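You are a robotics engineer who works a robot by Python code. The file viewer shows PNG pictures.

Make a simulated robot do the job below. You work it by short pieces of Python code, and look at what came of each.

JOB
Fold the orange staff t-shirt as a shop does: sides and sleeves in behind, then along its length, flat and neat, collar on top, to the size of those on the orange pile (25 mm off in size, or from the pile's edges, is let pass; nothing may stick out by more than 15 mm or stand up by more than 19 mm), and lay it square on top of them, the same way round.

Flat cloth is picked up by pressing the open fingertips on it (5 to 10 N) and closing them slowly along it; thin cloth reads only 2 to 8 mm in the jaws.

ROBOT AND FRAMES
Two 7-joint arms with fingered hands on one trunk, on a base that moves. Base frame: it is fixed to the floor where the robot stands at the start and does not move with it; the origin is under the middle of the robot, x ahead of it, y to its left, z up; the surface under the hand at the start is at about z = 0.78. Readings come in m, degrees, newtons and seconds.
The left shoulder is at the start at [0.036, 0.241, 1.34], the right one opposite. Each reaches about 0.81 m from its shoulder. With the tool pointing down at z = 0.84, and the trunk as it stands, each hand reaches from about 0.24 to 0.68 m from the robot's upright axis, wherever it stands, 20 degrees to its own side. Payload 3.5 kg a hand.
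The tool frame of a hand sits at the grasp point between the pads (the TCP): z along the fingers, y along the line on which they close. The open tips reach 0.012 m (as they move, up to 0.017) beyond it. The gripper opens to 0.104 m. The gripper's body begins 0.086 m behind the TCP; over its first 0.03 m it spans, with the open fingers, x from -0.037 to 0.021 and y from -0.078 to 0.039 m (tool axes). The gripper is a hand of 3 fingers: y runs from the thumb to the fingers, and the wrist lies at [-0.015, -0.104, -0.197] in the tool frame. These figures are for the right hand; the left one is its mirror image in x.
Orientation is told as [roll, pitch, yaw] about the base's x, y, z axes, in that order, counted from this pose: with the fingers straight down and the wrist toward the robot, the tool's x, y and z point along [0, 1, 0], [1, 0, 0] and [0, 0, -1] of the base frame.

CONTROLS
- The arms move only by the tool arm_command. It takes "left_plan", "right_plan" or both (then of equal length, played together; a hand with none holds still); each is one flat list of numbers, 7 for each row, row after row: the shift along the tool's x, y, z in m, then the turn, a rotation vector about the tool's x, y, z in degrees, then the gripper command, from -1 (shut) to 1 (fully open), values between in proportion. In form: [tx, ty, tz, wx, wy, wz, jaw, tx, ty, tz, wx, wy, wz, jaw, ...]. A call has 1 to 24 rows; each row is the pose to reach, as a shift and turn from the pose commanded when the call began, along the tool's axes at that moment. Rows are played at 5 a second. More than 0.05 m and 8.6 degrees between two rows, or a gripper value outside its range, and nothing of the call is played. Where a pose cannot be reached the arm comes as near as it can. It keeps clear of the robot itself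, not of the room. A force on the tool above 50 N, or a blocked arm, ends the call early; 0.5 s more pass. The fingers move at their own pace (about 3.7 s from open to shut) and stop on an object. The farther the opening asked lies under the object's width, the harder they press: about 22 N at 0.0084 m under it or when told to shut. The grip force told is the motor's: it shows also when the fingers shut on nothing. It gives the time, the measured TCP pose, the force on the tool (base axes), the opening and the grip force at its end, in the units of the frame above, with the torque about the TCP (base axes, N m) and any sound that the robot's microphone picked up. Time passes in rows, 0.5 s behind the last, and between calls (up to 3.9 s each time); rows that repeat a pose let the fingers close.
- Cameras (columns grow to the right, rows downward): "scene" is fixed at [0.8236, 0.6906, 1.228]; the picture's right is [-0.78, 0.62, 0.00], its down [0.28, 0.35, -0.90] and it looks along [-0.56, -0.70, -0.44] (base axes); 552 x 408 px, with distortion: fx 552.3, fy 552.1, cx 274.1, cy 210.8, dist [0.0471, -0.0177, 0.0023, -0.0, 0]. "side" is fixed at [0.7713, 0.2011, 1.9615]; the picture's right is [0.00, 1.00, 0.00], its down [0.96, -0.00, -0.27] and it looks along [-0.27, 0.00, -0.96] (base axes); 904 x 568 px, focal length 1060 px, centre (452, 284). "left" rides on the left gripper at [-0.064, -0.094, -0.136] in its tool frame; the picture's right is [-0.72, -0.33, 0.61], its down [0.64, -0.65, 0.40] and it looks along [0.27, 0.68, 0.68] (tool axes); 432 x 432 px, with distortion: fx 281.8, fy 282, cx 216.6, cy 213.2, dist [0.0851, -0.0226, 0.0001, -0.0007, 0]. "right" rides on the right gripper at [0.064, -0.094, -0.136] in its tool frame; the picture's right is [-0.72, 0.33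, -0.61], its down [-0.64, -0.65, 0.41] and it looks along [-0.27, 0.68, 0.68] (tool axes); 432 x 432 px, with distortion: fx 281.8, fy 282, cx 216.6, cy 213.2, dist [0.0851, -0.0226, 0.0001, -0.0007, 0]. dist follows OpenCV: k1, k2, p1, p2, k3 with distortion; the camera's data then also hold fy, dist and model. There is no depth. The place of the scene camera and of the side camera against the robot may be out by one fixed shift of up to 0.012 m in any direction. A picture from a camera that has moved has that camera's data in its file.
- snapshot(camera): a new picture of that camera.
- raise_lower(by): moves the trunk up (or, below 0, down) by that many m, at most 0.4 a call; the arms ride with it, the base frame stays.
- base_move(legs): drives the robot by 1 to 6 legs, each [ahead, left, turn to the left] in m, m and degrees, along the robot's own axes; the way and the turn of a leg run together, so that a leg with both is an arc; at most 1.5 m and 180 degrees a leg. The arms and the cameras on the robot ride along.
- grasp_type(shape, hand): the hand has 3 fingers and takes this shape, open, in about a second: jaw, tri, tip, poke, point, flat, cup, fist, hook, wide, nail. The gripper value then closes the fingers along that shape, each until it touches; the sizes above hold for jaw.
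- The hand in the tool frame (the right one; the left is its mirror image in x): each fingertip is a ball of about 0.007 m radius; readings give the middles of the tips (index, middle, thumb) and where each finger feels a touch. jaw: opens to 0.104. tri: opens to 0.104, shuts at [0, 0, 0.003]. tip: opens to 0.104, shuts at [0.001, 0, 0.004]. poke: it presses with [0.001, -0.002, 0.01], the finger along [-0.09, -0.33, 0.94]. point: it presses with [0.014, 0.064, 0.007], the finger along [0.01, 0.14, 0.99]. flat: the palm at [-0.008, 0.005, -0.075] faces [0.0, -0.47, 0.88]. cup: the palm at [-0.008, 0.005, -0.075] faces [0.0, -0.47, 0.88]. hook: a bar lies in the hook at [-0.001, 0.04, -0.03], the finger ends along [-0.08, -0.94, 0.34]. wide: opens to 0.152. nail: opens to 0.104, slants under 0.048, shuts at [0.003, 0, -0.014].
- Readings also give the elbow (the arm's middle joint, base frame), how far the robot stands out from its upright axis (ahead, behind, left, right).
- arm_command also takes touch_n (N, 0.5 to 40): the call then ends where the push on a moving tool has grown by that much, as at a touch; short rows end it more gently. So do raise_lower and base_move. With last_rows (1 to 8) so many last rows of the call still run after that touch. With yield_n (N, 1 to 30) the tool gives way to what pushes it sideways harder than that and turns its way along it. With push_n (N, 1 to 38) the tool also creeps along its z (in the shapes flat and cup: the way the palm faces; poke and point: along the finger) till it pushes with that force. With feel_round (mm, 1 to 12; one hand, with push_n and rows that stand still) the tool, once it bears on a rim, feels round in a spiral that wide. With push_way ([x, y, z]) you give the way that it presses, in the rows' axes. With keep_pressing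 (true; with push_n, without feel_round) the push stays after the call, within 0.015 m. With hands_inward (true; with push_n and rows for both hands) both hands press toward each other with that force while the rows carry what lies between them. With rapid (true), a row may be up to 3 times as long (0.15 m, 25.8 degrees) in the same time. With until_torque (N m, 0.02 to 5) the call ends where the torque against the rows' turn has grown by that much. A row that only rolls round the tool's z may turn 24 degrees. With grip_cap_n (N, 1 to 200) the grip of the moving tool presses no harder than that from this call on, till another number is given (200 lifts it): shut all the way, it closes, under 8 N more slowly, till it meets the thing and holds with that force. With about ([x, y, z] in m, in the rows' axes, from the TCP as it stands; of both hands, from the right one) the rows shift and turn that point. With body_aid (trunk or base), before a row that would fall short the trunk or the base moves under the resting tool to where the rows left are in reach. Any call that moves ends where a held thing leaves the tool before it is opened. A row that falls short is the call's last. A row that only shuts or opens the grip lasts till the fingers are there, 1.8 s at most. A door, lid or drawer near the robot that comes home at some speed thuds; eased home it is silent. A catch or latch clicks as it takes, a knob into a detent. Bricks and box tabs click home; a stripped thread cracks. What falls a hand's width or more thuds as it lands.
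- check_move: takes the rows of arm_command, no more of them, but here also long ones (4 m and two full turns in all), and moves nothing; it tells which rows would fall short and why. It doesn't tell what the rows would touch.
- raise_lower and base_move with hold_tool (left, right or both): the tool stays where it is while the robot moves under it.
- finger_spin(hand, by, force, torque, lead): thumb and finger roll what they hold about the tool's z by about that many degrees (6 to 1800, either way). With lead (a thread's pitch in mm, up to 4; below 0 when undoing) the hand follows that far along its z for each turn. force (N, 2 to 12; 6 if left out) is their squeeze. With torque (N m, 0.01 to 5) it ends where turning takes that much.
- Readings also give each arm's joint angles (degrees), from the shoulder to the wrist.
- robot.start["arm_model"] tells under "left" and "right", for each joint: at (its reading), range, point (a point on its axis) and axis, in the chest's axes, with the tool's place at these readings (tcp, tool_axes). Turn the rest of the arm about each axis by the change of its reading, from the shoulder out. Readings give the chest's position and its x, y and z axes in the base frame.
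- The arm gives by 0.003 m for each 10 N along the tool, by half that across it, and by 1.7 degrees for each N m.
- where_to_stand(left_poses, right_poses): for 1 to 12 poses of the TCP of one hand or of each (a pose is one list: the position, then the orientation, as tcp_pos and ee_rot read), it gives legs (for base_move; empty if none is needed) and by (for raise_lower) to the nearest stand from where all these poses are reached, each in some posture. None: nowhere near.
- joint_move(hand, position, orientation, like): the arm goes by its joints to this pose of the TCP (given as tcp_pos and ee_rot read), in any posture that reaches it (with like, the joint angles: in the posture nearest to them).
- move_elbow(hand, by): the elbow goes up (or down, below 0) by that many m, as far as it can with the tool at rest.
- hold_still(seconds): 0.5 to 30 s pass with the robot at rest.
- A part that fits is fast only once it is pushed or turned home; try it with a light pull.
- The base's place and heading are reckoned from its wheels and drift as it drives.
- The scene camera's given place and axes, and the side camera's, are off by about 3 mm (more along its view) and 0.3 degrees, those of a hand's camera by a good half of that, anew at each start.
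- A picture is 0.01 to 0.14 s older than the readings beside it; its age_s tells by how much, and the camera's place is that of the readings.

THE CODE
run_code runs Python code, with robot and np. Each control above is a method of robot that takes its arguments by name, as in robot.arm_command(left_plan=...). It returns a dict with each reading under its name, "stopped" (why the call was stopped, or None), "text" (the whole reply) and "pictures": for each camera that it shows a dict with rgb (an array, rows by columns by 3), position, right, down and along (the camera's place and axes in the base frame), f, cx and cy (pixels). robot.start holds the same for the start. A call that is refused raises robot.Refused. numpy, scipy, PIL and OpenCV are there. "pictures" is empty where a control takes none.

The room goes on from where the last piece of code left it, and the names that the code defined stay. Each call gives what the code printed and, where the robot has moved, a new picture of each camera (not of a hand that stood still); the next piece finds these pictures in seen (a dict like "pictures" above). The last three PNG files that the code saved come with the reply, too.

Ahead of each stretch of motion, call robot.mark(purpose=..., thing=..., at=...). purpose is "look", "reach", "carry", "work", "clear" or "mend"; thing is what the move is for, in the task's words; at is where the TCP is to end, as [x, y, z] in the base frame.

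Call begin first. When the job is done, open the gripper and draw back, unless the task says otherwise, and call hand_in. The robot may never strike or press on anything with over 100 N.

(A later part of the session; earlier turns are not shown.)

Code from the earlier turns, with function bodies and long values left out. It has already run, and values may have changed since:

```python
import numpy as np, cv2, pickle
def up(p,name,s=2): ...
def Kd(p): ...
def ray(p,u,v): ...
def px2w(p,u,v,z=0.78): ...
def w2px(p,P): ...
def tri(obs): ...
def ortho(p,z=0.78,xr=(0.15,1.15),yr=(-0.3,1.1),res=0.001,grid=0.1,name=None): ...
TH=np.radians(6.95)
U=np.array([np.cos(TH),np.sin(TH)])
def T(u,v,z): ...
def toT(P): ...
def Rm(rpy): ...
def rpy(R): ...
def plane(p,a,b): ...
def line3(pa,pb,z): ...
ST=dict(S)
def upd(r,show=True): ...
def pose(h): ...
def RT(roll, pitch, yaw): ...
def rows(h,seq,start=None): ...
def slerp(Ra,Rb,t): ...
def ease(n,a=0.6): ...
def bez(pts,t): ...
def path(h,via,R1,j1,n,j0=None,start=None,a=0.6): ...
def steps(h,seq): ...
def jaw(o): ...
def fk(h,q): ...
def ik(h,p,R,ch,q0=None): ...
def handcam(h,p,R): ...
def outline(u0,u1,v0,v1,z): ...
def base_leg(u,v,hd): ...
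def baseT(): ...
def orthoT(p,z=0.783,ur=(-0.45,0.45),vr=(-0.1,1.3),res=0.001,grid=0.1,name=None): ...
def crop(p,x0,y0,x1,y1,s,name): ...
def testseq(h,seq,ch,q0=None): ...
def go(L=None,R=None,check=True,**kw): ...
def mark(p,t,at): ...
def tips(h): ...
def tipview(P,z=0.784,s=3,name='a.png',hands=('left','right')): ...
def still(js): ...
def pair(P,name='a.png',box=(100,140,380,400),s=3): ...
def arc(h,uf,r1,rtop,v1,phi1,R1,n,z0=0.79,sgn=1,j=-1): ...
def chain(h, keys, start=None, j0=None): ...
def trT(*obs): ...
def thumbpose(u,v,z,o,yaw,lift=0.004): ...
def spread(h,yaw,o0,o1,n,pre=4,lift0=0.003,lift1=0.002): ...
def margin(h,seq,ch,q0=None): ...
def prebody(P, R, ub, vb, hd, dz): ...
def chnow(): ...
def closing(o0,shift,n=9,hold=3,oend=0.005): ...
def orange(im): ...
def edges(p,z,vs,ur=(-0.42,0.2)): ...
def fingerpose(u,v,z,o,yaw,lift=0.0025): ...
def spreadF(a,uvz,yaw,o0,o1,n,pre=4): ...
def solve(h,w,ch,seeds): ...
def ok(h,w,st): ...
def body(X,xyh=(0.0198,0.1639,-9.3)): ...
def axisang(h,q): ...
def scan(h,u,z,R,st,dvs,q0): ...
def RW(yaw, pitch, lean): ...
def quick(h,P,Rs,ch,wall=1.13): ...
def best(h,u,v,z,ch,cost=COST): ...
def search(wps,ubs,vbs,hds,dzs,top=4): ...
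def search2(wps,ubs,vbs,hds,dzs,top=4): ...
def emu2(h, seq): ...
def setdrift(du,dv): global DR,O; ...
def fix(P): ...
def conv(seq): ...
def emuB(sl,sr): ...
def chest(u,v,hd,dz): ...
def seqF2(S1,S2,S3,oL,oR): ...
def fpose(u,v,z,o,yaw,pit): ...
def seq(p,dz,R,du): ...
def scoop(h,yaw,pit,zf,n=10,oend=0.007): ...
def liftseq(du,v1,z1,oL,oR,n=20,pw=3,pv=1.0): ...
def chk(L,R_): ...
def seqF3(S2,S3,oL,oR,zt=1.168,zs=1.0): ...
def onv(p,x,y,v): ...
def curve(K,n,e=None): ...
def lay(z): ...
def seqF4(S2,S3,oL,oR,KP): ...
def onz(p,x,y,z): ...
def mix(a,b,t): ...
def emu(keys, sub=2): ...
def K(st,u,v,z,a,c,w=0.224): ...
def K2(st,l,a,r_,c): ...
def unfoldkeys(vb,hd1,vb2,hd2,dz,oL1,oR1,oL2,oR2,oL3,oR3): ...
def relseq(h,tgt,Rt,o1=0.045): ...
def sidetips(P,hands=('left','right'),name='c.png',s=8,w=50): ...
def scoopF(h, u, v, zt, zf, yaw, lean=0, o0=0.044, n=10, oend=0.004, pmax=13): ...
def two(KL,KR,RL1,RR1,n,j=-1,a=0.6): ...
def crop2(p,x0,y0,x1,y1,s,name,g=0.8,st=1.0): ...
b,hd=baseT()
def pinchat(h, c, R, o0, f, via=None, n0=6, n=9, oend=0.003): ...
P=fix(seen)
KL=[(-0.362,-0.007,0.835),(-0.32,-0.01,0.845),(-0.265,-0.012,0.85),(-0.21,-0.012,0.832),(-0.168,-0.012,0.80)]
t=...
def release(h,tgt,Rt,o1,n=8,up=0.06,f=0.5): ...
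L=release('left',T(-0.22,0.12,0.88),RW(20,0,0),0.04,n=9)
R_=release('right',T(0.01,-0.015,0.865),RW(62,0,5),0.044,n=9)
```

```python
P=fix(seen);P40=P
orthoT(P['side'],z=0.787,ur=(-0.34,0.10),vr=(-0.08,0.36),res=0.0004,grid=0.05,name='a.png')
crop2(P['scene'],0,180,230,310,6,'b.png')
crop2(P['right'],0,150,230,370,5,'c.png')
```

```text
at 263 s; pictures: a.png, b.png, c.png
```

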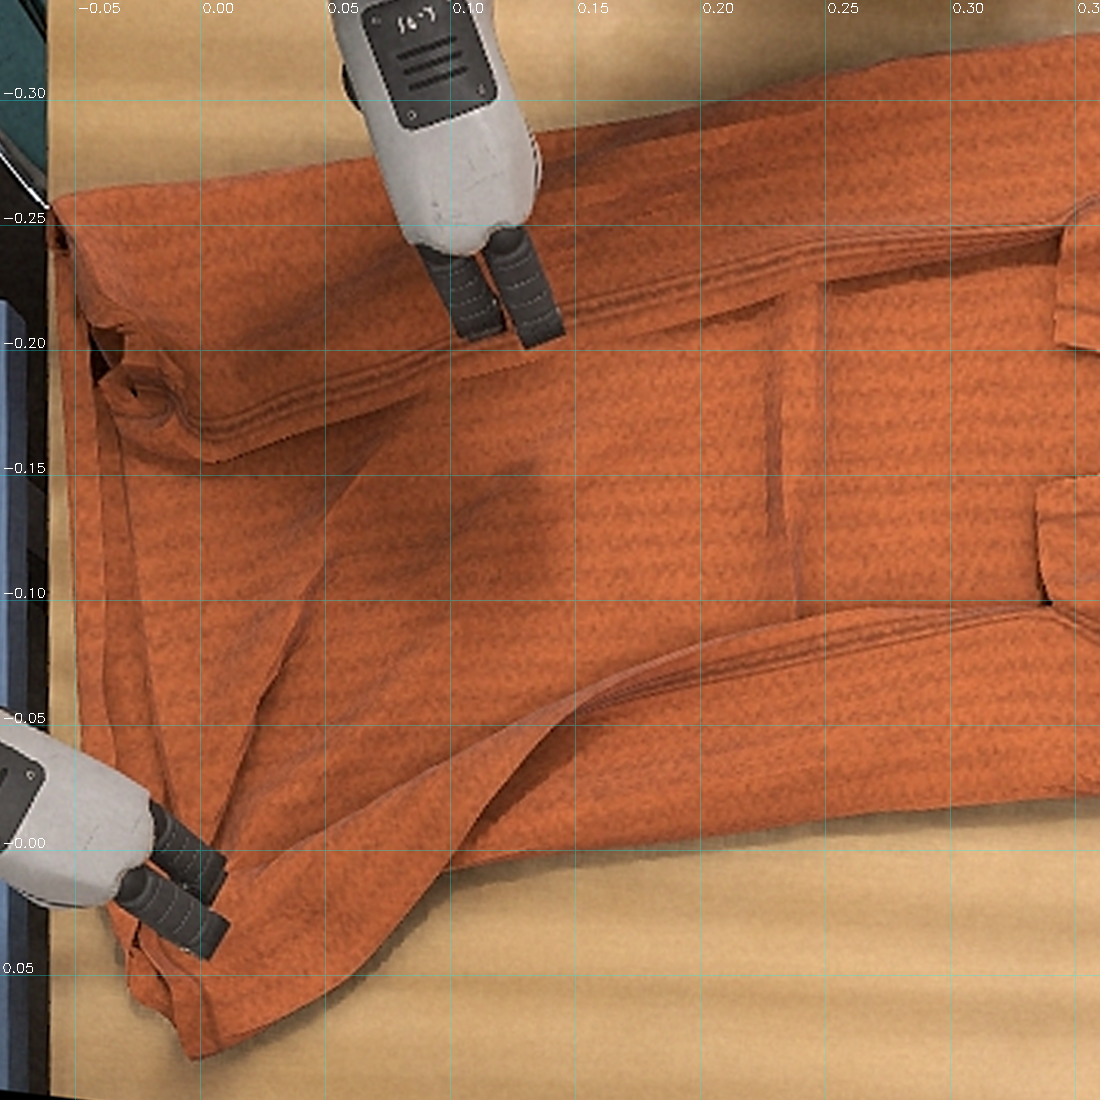

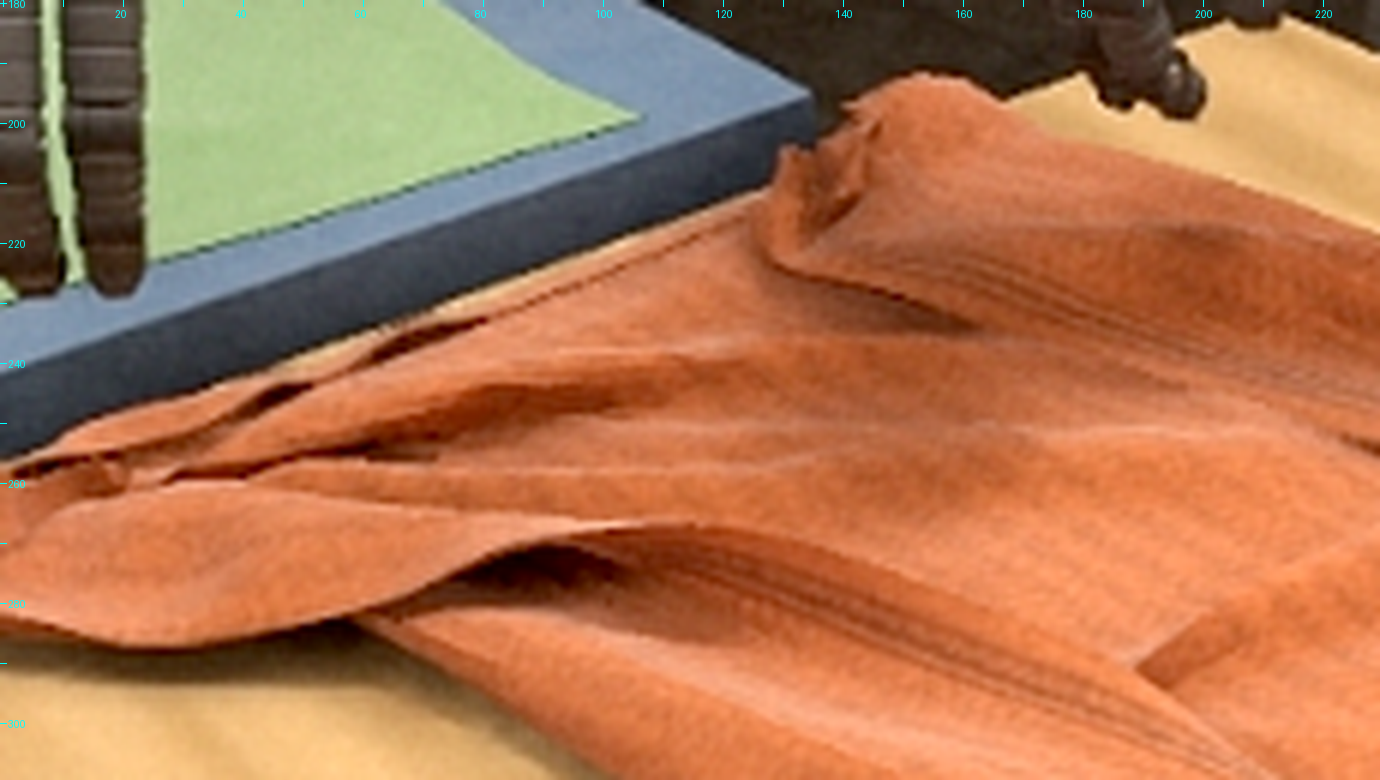

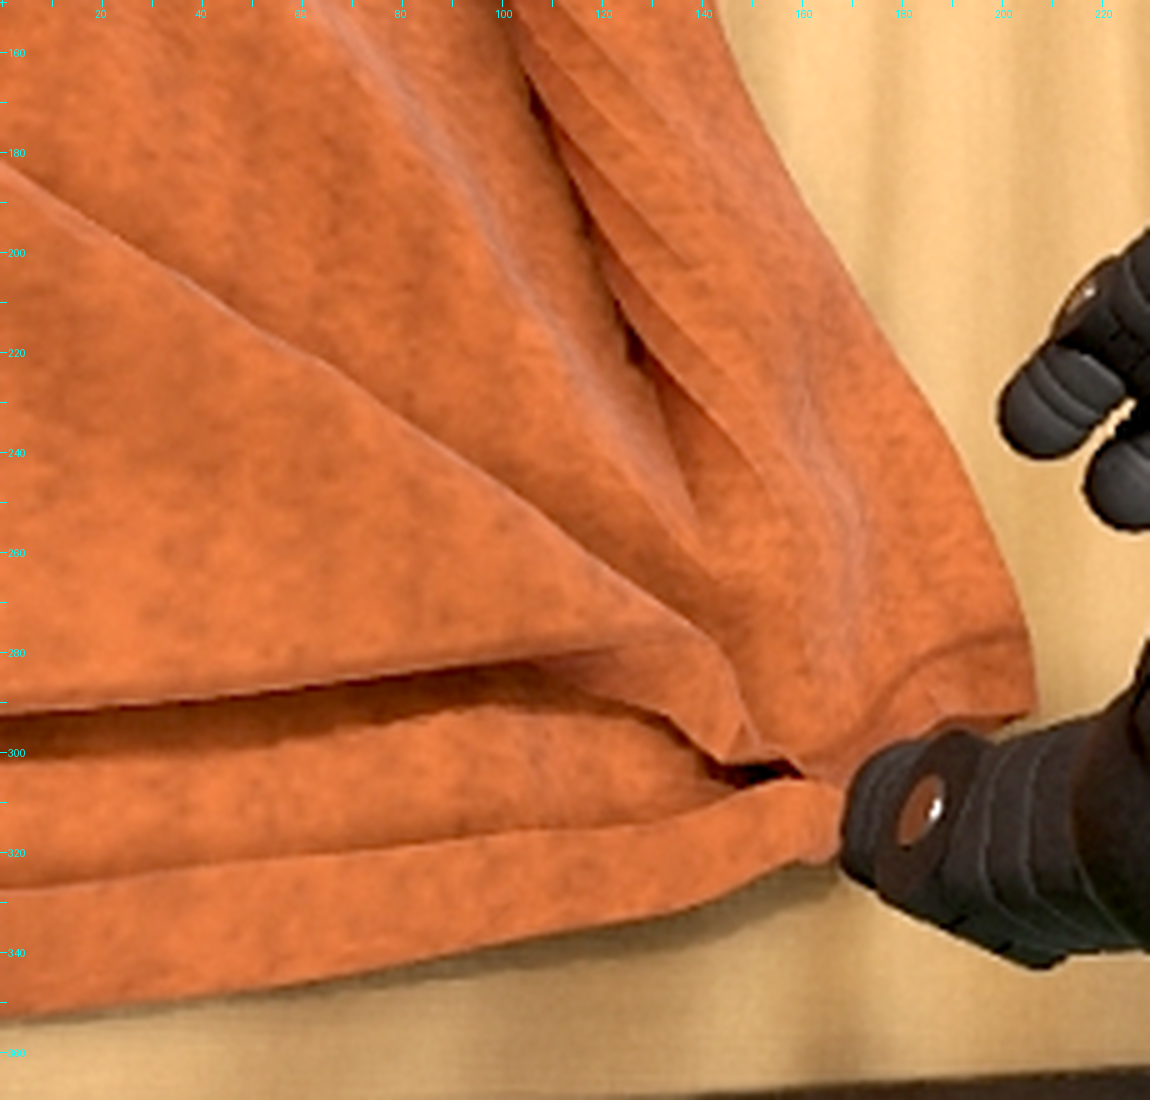

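```python
def chk1(h,S):
    t=robot.check_move(**{h+'_plan':rows(h,S)})['text']
    return ' | '.join(x[:260] for x in t.split('\n') if 'fingertips' not in x)
for yaw in (-50,-65,-80):
    a=thumbpose(-0.195,0.032,0.7905,0.012,yaw,0.003);e=thumbpose(-0.195,0.032,0.7905,0.08,yaw,0.002);e2=thumbpose(-0.27,0.032,0.7905,0.08,yaw,0.002)
    S=path('left',[a[0]+np.array([0,0,0.06]),a[0]],a[1],a[2],14)+[e,e2]
    print(yaw,chk1('left',S))
Sn=(b[0],b[1],hd,-0.06);kl=((-0.265,-0.01,0.795),(-65,0,0))
k0=K2(Sn,(-0.22,0.121,0.88),(20,0,0),(0.01,-0.015,0.865),(62,0,5))
for dz in (-0.06,-0.11):
  St=Sn[:3]+(dz,)
  for yaw in (10,30):
    keys=[k0,K2(St,*kl,(0.01,-0.015,0.865),(62,0,5)),K2(St,*kl,(0.015,-0.0,0.795),(yaw,3,0)),K2(St,*kl,(0.06,-0.02,0.81),(yaw,-10,0)),K2(St,(-0.33,0.1,0.88),(-30,0,0),(-0.05,-0.02,0.86),(yaw,0,0)),K2(St,(-0.33,0.2,0.88),(-10,0,0),(-0.15,-0.02,0.80),(yaw,0,0))]
    print(dz,yaw,emu(keys,3)[:300])
```

```text
-50 every row is in reach
-65 every row is in reach
-80 left hand would fall short: row 14, 15 (row 14: the arm is stretched; short by 0.004 m and 4.0 degrees; another posture of the arm reaches the last pose; with body_aid the robot looks for a place from which the rows are in reach)
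-0.06 10 every row is in reach
-0.06 30 every row is in reach
-0.11 10 every row is in reach
-0.11 30 every row is in reach
at 263 s; pictures: scene, side
```

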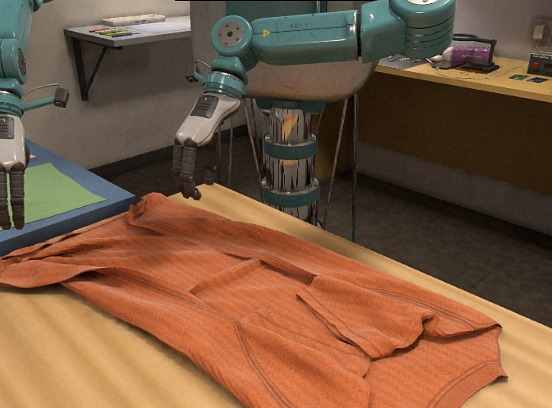

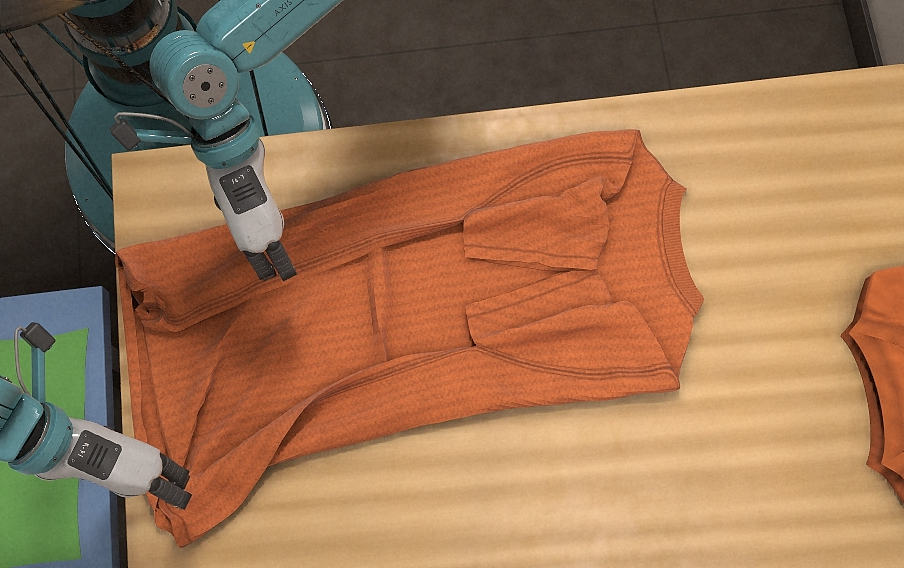

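```python
a=thumbpose(-0.205,0.030,0.7903,0.012,-62,0.003)
L=path('left',[a[0]+np.array([0,0,0.07]),a[0]+np.array([0,0,0.03]),a[0]],a[1],a[2],15,j0=jaw(0.04))
L=[(p,R,max(jaw(0.012),jaw(0.04)+(jaw(0.012)-jaw(0.04))*min(1,(i+1)/8))) for i,(p,R,j) in enumerate(L)]
R_=path('right',[T(0.0,-0.01,0.87)],RW(20,3,0),jaw(0.044),15)
print(steps('left',L),steps('right',R_))
mark('mend','orange staff t-shirt: smooth the near hem corner',L[-1][0])
r=go(L,R_);print([toT(t).round(4) for t in tips('left')])
```

```text
(np.float64(0.015), np.float64(7.4)) (np.float64(0.001), np.float64(3.8))
t 266.9 stopped None
  left T [-0.199  0.018  0.796] rot [0.0, -8.7, -55.2] F [-0.8, 0.2, 5.0] open 0.0115 gf 0.1
  right T [ 0.    -0.011  0.87 ] rot [0.3, 2.9, 26.9] F [-0.2, 0.4, 0.4] open 0.0409 gf 0.0
[array([-0.198,  0.004,  0.795]), array([-0.183,  0.011,  0.794]), array([-0.204,  0.029,  0.792])]
at 267 s; pictures: scene, right, left, side
```

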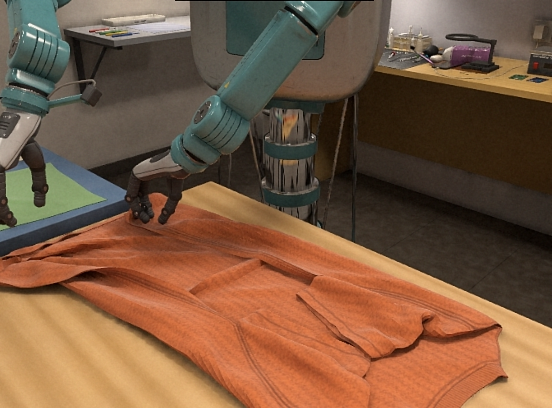

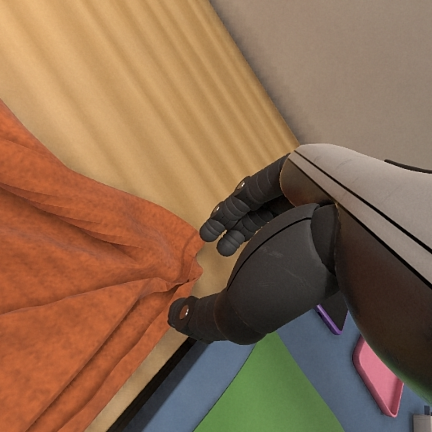

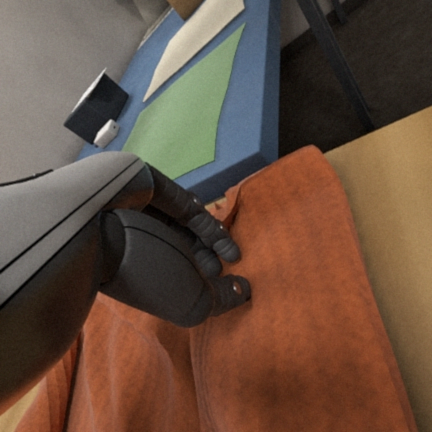

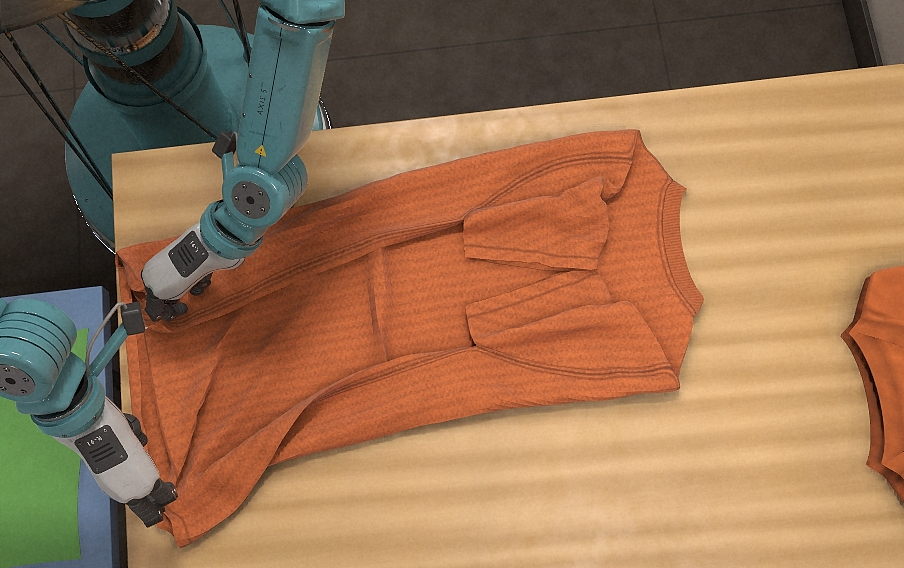

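```python
L=spread('left',-62,0.0115,0.078,12,pre=0,lift0=0.003,lift1=0.0015)
p,R,j=L[-1]
L+=[(p+np.r_[-0.07*U*t,0],R,j) for t in ease(9)]
mark('mend','orange staff t-shirt: smooth the near hem corner and draw the hem straight',L[-1][0])
r=go(L,None);print([toT(t).round(4) for t in tips('left')])
```

```text
t 271.7 stopped None
  left T [-0.253 -0.01   0.795] rot [-0.1, -1.2, -55.0] F [-1.3, 1.2, 5.7] open 0.0775 gf 4.2
  right T [ 0.   -0.01  0.87] rot [0.3, 2.9, 26.9] F [-0.2, 0.3, 0.0] open 0.0409 gf 0.2
[array([-0.239, -0.049,  0.792]), array([-0.222, -0.044,  0.792]), array([-0.273,  0.03 ,  0.79 ])]
at 272 s; pictures: scene, left, side
```

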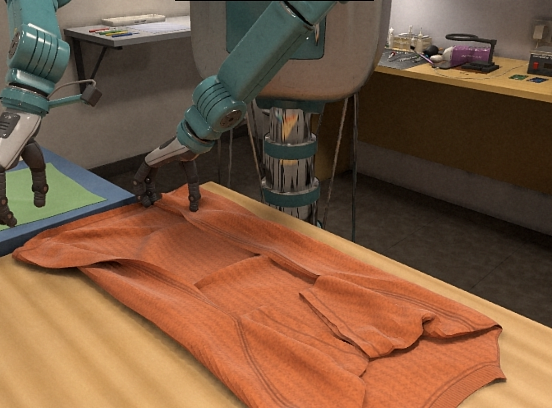

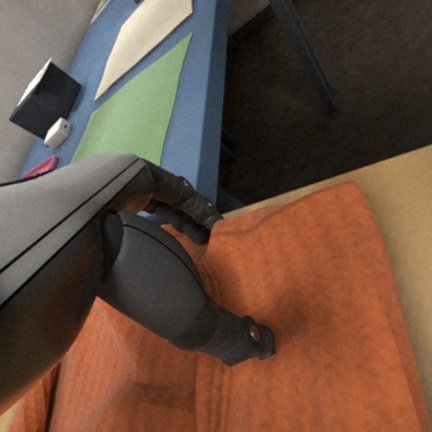

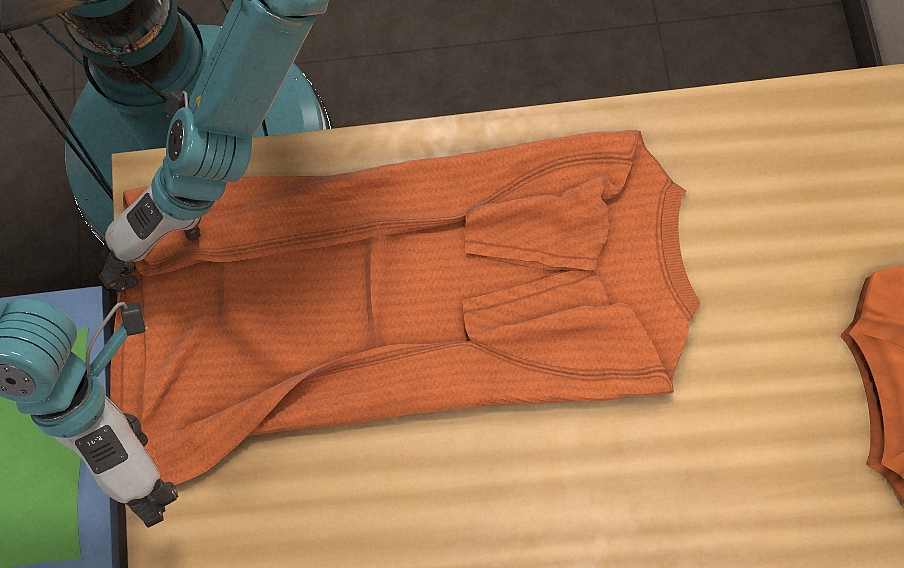

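```python
P=dict(seen);P.update(robot.snapshot(camera='right')['pictures']);P=fix(P);P41=P
orthoT(P['side'],z=0.787,ur=(-0.42,0.08),vr=(-0.10,0.66),res=0.0005,grid=0.05,name='a.png')
crop2(P['scene'],0,180,230,310,6,'b.png')
crop2(P['right'],0,150,230,432,4,'c.png')
```

```text
at 272 s; pictures: a.png, b.png, c.png
```

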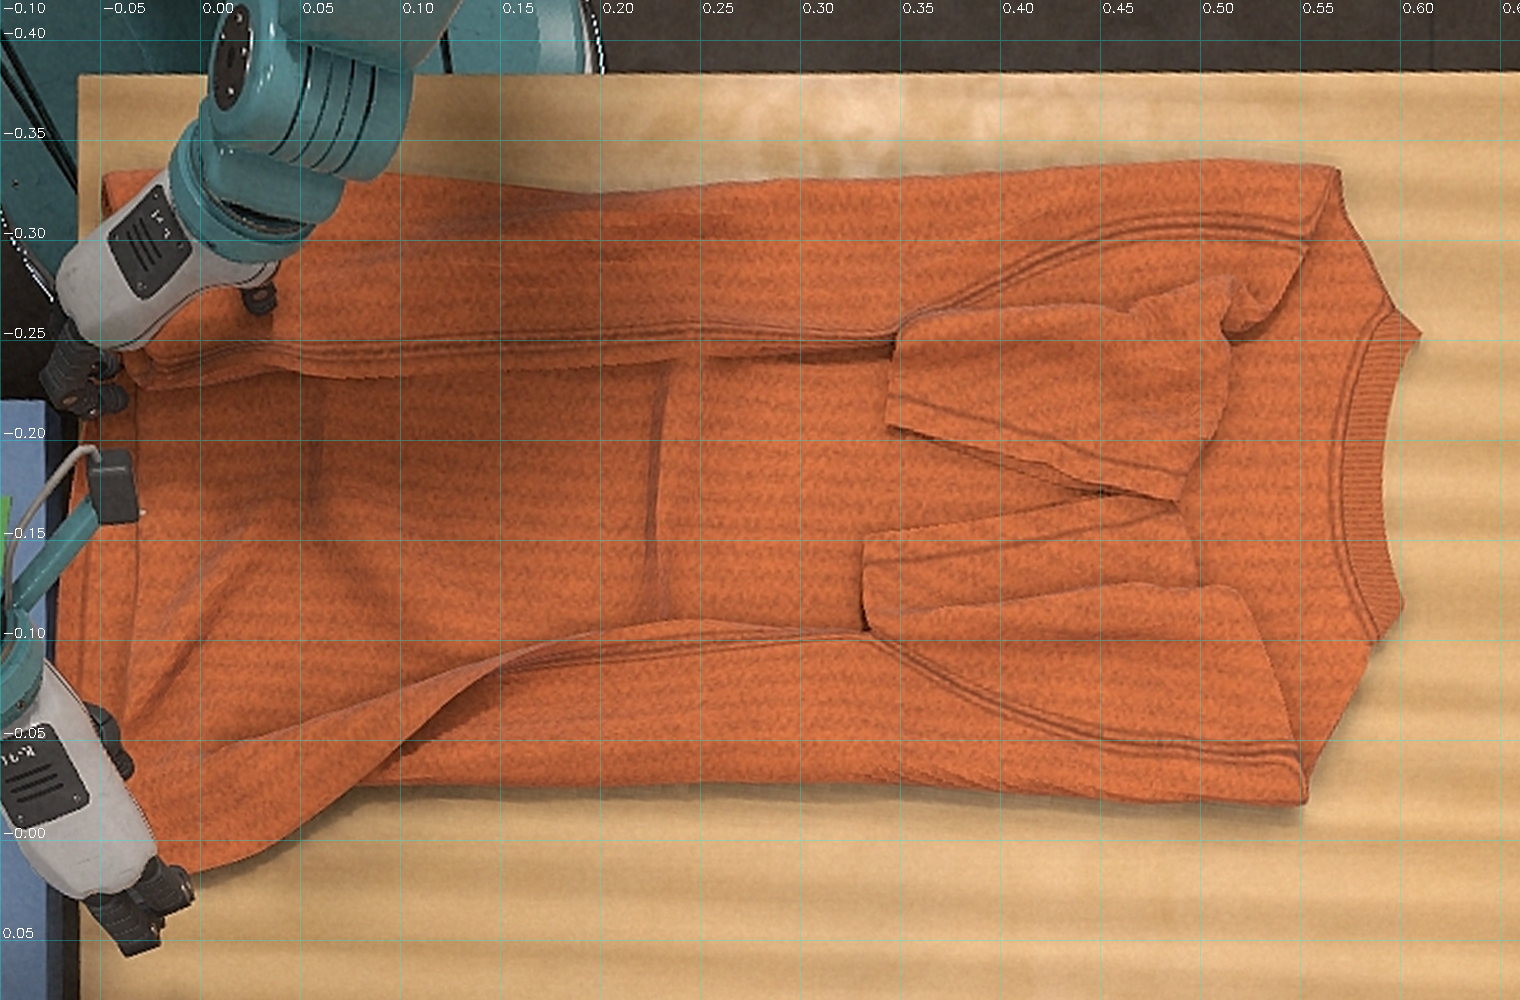

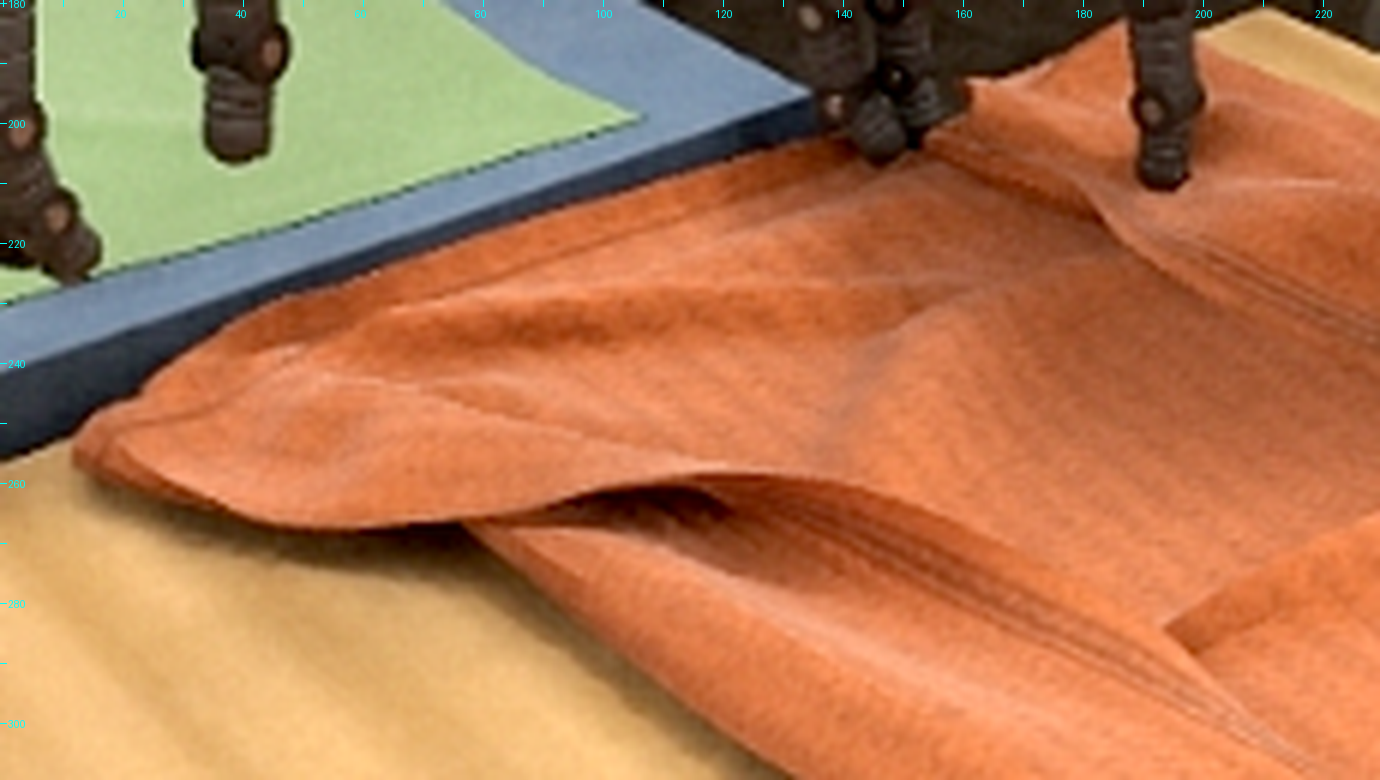

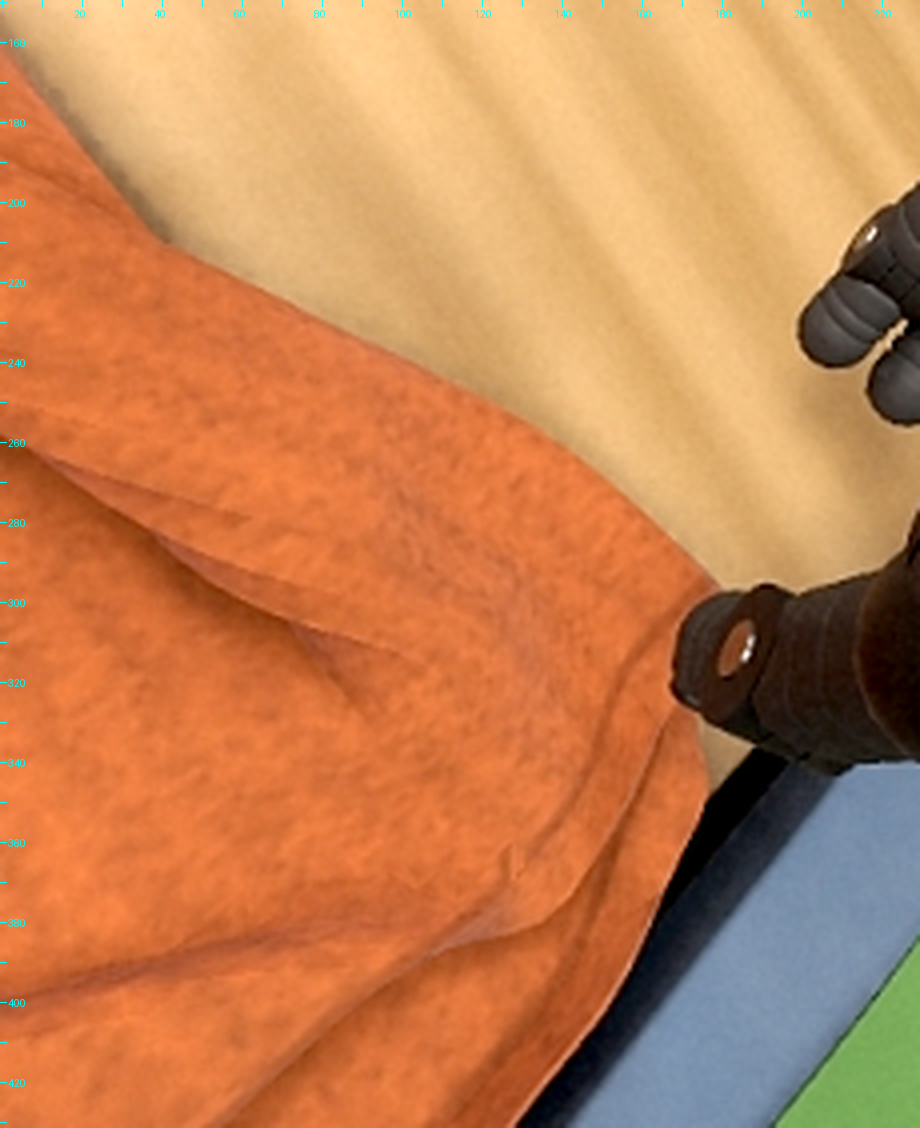

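```python
for px in ((178,294),(160,276),(140,262),(100,238),(168,328),(177,345)):
    print(px,[onz(P['right'],*px,z) for z in (0.785,0.795,0.805)])
for px in ((12,255),(18,253),(45,267)):
    print('scene',px,[onz(P['scene'],*px,z) for z in (0.785,0.795,0.805)])
```

```text
(178, 294) [array([ 0.022, -0.028,  0.785]), array([ 0.016, -0.026,  0.795]), array([ 0.011, -0.024,  0.805])]
(160, 276) [array([ 0.017, -0.006,  0.785]), array([ 0.012, -0.005,  0.795]), array([ 0.007, -0.004,  0.805])]
(140, 262) [array([0.01 , 0.014, 0.785]), array([0.005, 0.014, 0.795]), array([-0.001,  0.014,  0.805])]
(100, 238) [array([-0.007,  0.048,  0.785]), array([-0.011,  0.046,  0.795]), array([-0.015,  0.045,  0.805])]
(168, 328) [array([-0.002, -0.044,  0.785]), array([-0.007, -0.041,  0.795]), array([-0.011, -0.038,  0.805])]
(177, 345) [array([-0.004, -0.059,  0.785]), array([-0.008, -0.055,  0.795]), array([-0.013, -0.052,  0.805])]
scene (12, 255) [array([ 0.022, -0.047,  0.785]), array([ 0.027, -0.029,  0.795]), array([ 0.033, -0.01 ,  0.805])]
scene (18, 253) [array([ 0.013, -0.046,  0.785]), array([ 0.018, -0.028,  0.795]), array([ 0.024, -0.01 ,  0.805])]
scene (45, 267) [array([0.002, 0.023, 0.785]), array([0.008, 0.04 , 0.795]), array([0.014, 0.056, 0.805])]
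at 272 s; pictures: none, as the robot has not moved
```

```python
R_=scoopF('right',-0.016,-0.020,0.7908,0.7876,16,0,pmax=8)
q,Rq,_=R_[-1]
R_+=[(T(*p),slerp(Rq,RW(16,-5,0),t),-1) for p,t in curve(np.array([toT(q),(0.005,-0.022,0.806),(0.034,-0.033,0.812)]),6)]
print(len(R_),steps('right',R_))
mark('mend','orange staff t-shirt: far hem corner',R_[-1][0])
r=go(None,R_)
```

```text
24 (np.float64(0.018), np.float64(2.4))
t 277.5 stopped None
  left T [-0.252 -0.012  0.795] rot [-0.1, -1.4, -55.0] F [0.5, 0.2, 2.7] open 0.0756 gf 0.3
  right T [ 0.034 -0.034  0.812] rot [0.0, -4.8, 22.8] F [-1.0, 0.3, -0.8] open 0.0056 gf 21.8
at 278 s; pictures: scene, right, side
```

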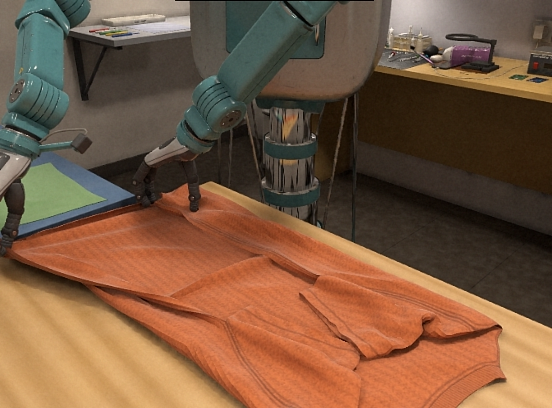

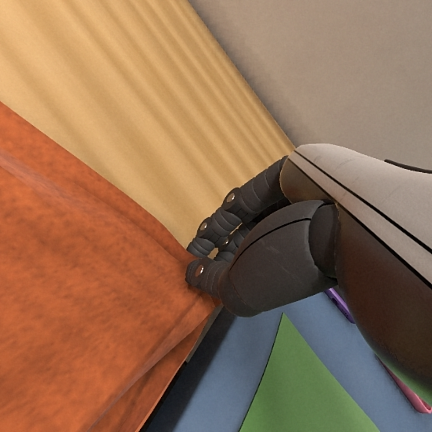

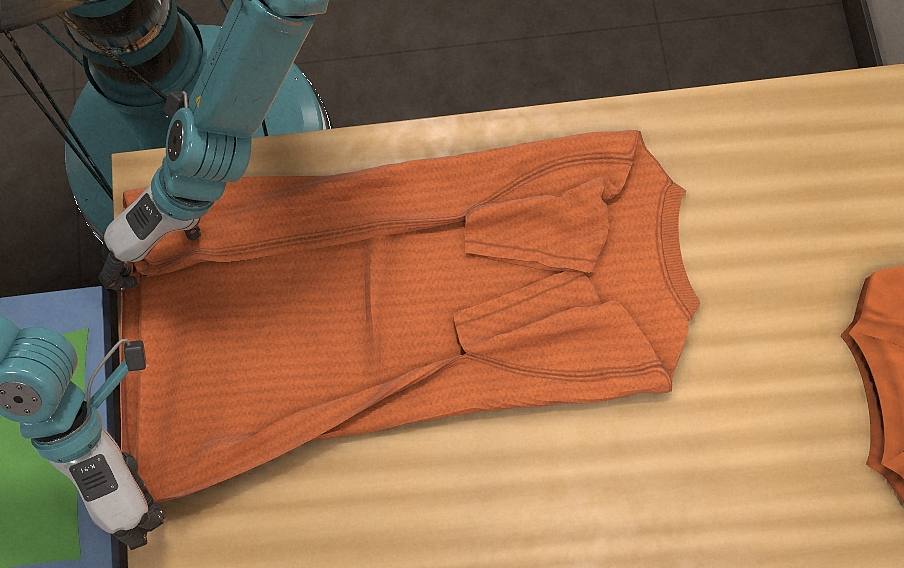

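```python
p,R=pose('left')
L=path('left',[p+np.array([0,0,0.10]),T(-0.27,0.15,0.90),T(-0.25,0.28,0.90)],RW(5,0,0),jaw(0.044),20,j0=jaw(0.076))
pr_,Rr=pose('right')
KR=np.array([toT(pr_),(0.005,-0.034,0.845),(-0.06,-0.035,0.86),(-0.12,-0.037,0.838),(-0.158,-0.038,0.798)])
R_=[(pr_,Rr,-1)]*3+[(T(*q),slerp(Rr,RW(5,8,0),t),-1) for q,t in curve(KR,17)]
print(steps('left',L),steps('right',R_))
mark('mend','orange staff t-shirt: fold the far side in again',R_[-1][0])
r=go(L,R_)
```

```text
(np.float64(0.025), np.float64(4.5)) (np.float64(0.018), np.float64(1.3))
t 282.4 stopped None
  left T [-0.252  0.281  0.897] rot [-0.6, -0.2, 11.9] F [-0.3, -0.1, -0.3] open 0.0437 gf 0.1
  right T [-0.157 -0.038  0.798] rot [0.0, 7.7, 12.3] F [0.5, 1.0, 2.6] open 0.0053 gf 22.3
at 282 s; pictures: scene, right, left, side
```

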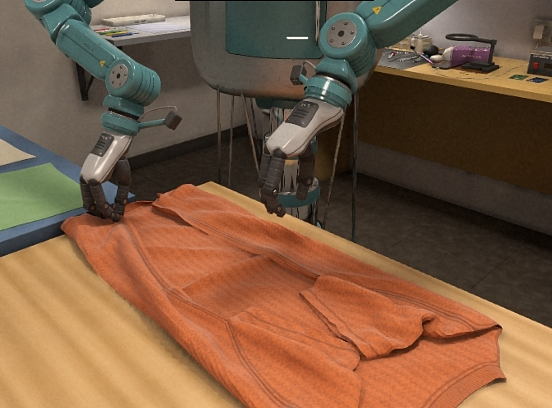

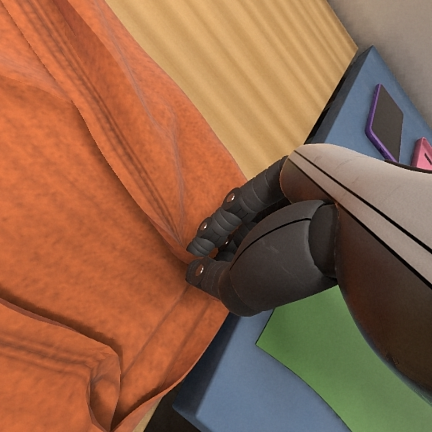

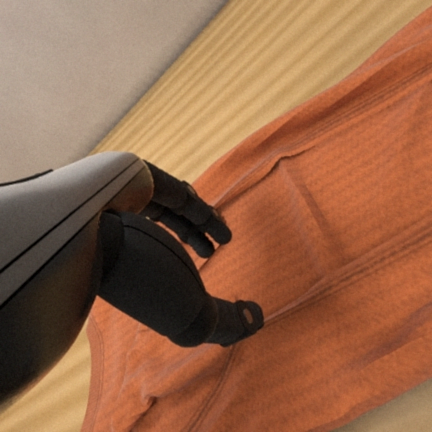

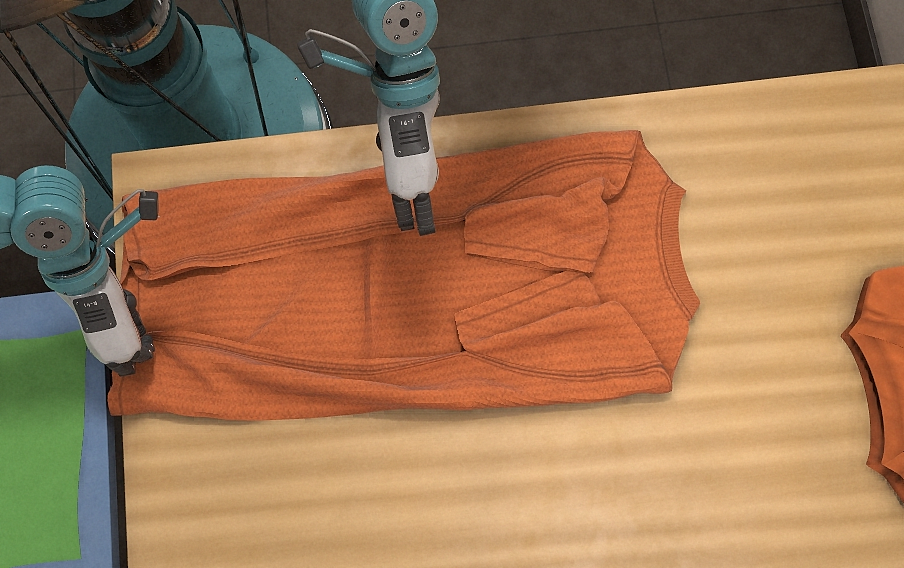

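```python
P=fix(seen);P42=P
orthoT(P['side'],z=0.787,ur=(-0.42,0.08),vr=(-0.10,0.66),res=0.0005,grid=0.05,name='a.png')
Sn=(b[0],b[1],hd,-0.06);rh=((-0.157,-0.038,0.798),(5,8,0));rh2=((-0.157,0.015,0.798),(5,8,0))
k0=K2(Sn,(-0.252,0.281,0.897),(5,0,0),*rh)
for S in ((-0.585,0.25,0,-0.06),(-0.585,0.28,-8,-0.06),(-0.57,0.28,-5,-0.06)):
    keys=[k0,K2(S,(-0.2,0.55,0.88),(0,0,0),*rh),K2(S,(-0.18,0.54,0.795),(0,0,0),*rh),K2(S,(-0.18,0.60,0.795),(0,0,0),*rh2),K2(S,(-0.16,0.48,0.795),(-15,0,0),*rh2),K2(S,(-0.04,0.49,0.93),(-15,-10,0),*rh2),K2(S,(0.08,0.49,0.795),(-15,-5,0),*rh2),K2(S,(0.11,0.51,0.795),(20,3,0),*rh2),K2(S,(-0.27,0.50,0.80),(-20,5,0),*rh2)]
    print(S,emu(keys,3)[:400])
```

```text
(-0.585, 0.25, 0, -0.06) left hand would fall short: row 18, 19, 20, 21, 22, 23, 24 (row 18: joint 3 at its end (1 is at the shoulder); short by 0.005 m and 0.0 degrees; another posture of the arm reaches the last pose; with 
(-0.585, 0.28, -8, -0.06) left hand would fall short: row 21 (row 21: the arm is stretched; short by 0.007 m and 6.0 degrees; another posture of the arm reaches the last pose; with body_aid the robot looks for a place from whi
(-0.57, 0.28, -5, -0.06) left hand would fall short: row 21 (row 21: the arm is stretched; short by 0.006 m and 5.0 degrees; another posture of the arm reaches the last pose; with body_aid the robot looks for a place from whi
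at 282 s; pictures: scene, side, a.png
```

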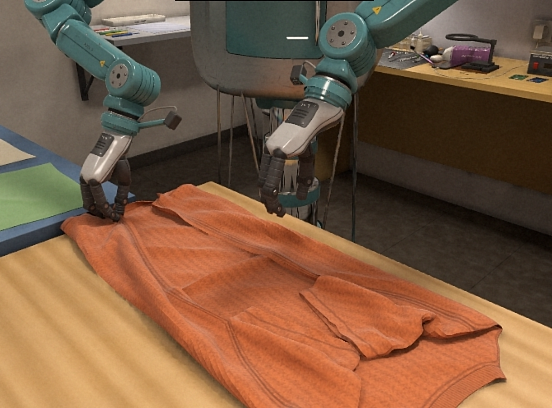

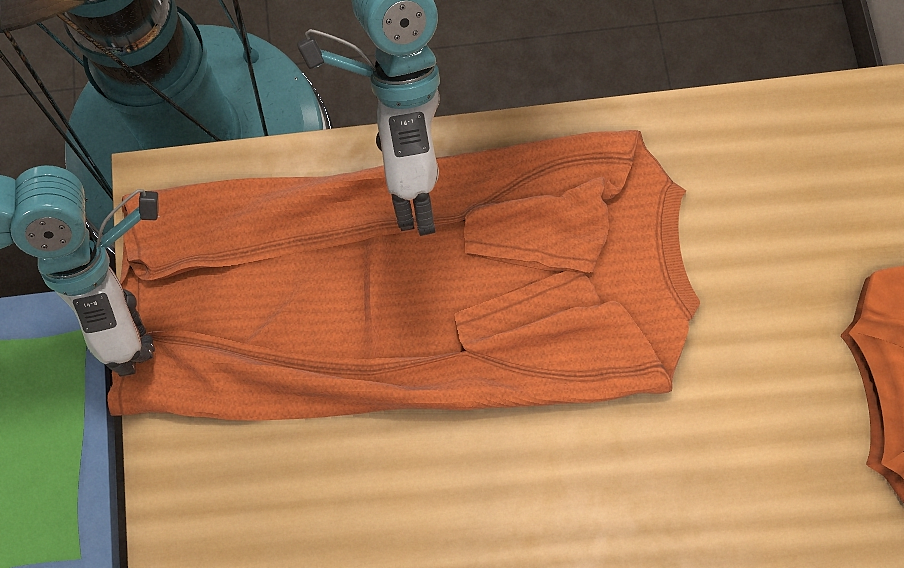

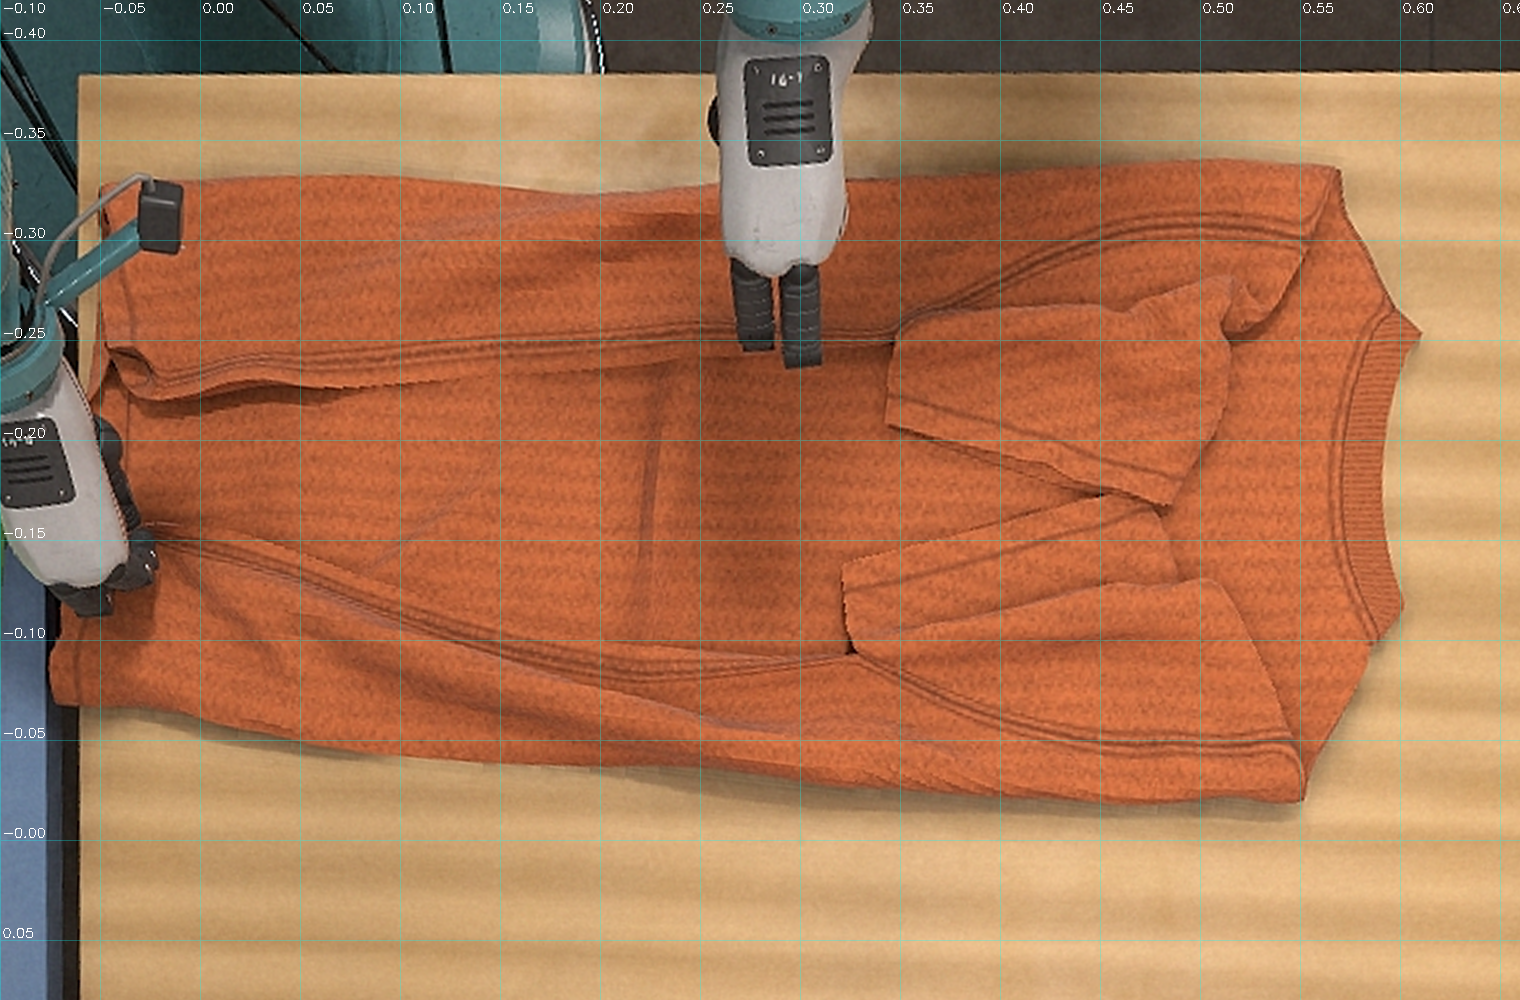

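```python
def legs(*way):
    sv=ST['robot x, y, heading'];out=[]
    for u,v,h in way:
        out.append(base_leg(u,v,h));g=T(u,v,0);ST['robot x, y, heading']=[g[0],g[1],np.degrees(TH)+h]
    ST['robot x, y, heading']=sv;return out
lg=legs((-0.63,0.12,8),(-0.575,0.28,-6));print(lg)
mark('mend','orange staff t-shirt: to the sleeves',T(-0.056,0.37,0.897))
r=upd(robot.base_move(legs=lg,hold_tool='right'));print(baseT())
```

```text
[[0.06738018537657782, 0.18683538648814288, -18.849999999999998], [0.05792800877676512, 0.15941202372507288, -14.0]]
t 290.7 stopped None
  left T [-0.058  0.379  0.897] rot [-0.1, -0.4, -20.9] F [-0.5, 0.4, -0.3] open 0.0437 gf 0.0
  right T [-0.156 -0.032  0.798] rot [-0.1, 7.5, 11.9] F [0.0, 0.8, 1.3] open 0.0053 gf 21.9
(array([-0.575,  0.289]), np.float64(-5.8))
at 291 s; pictures: scene, right, left, side
```

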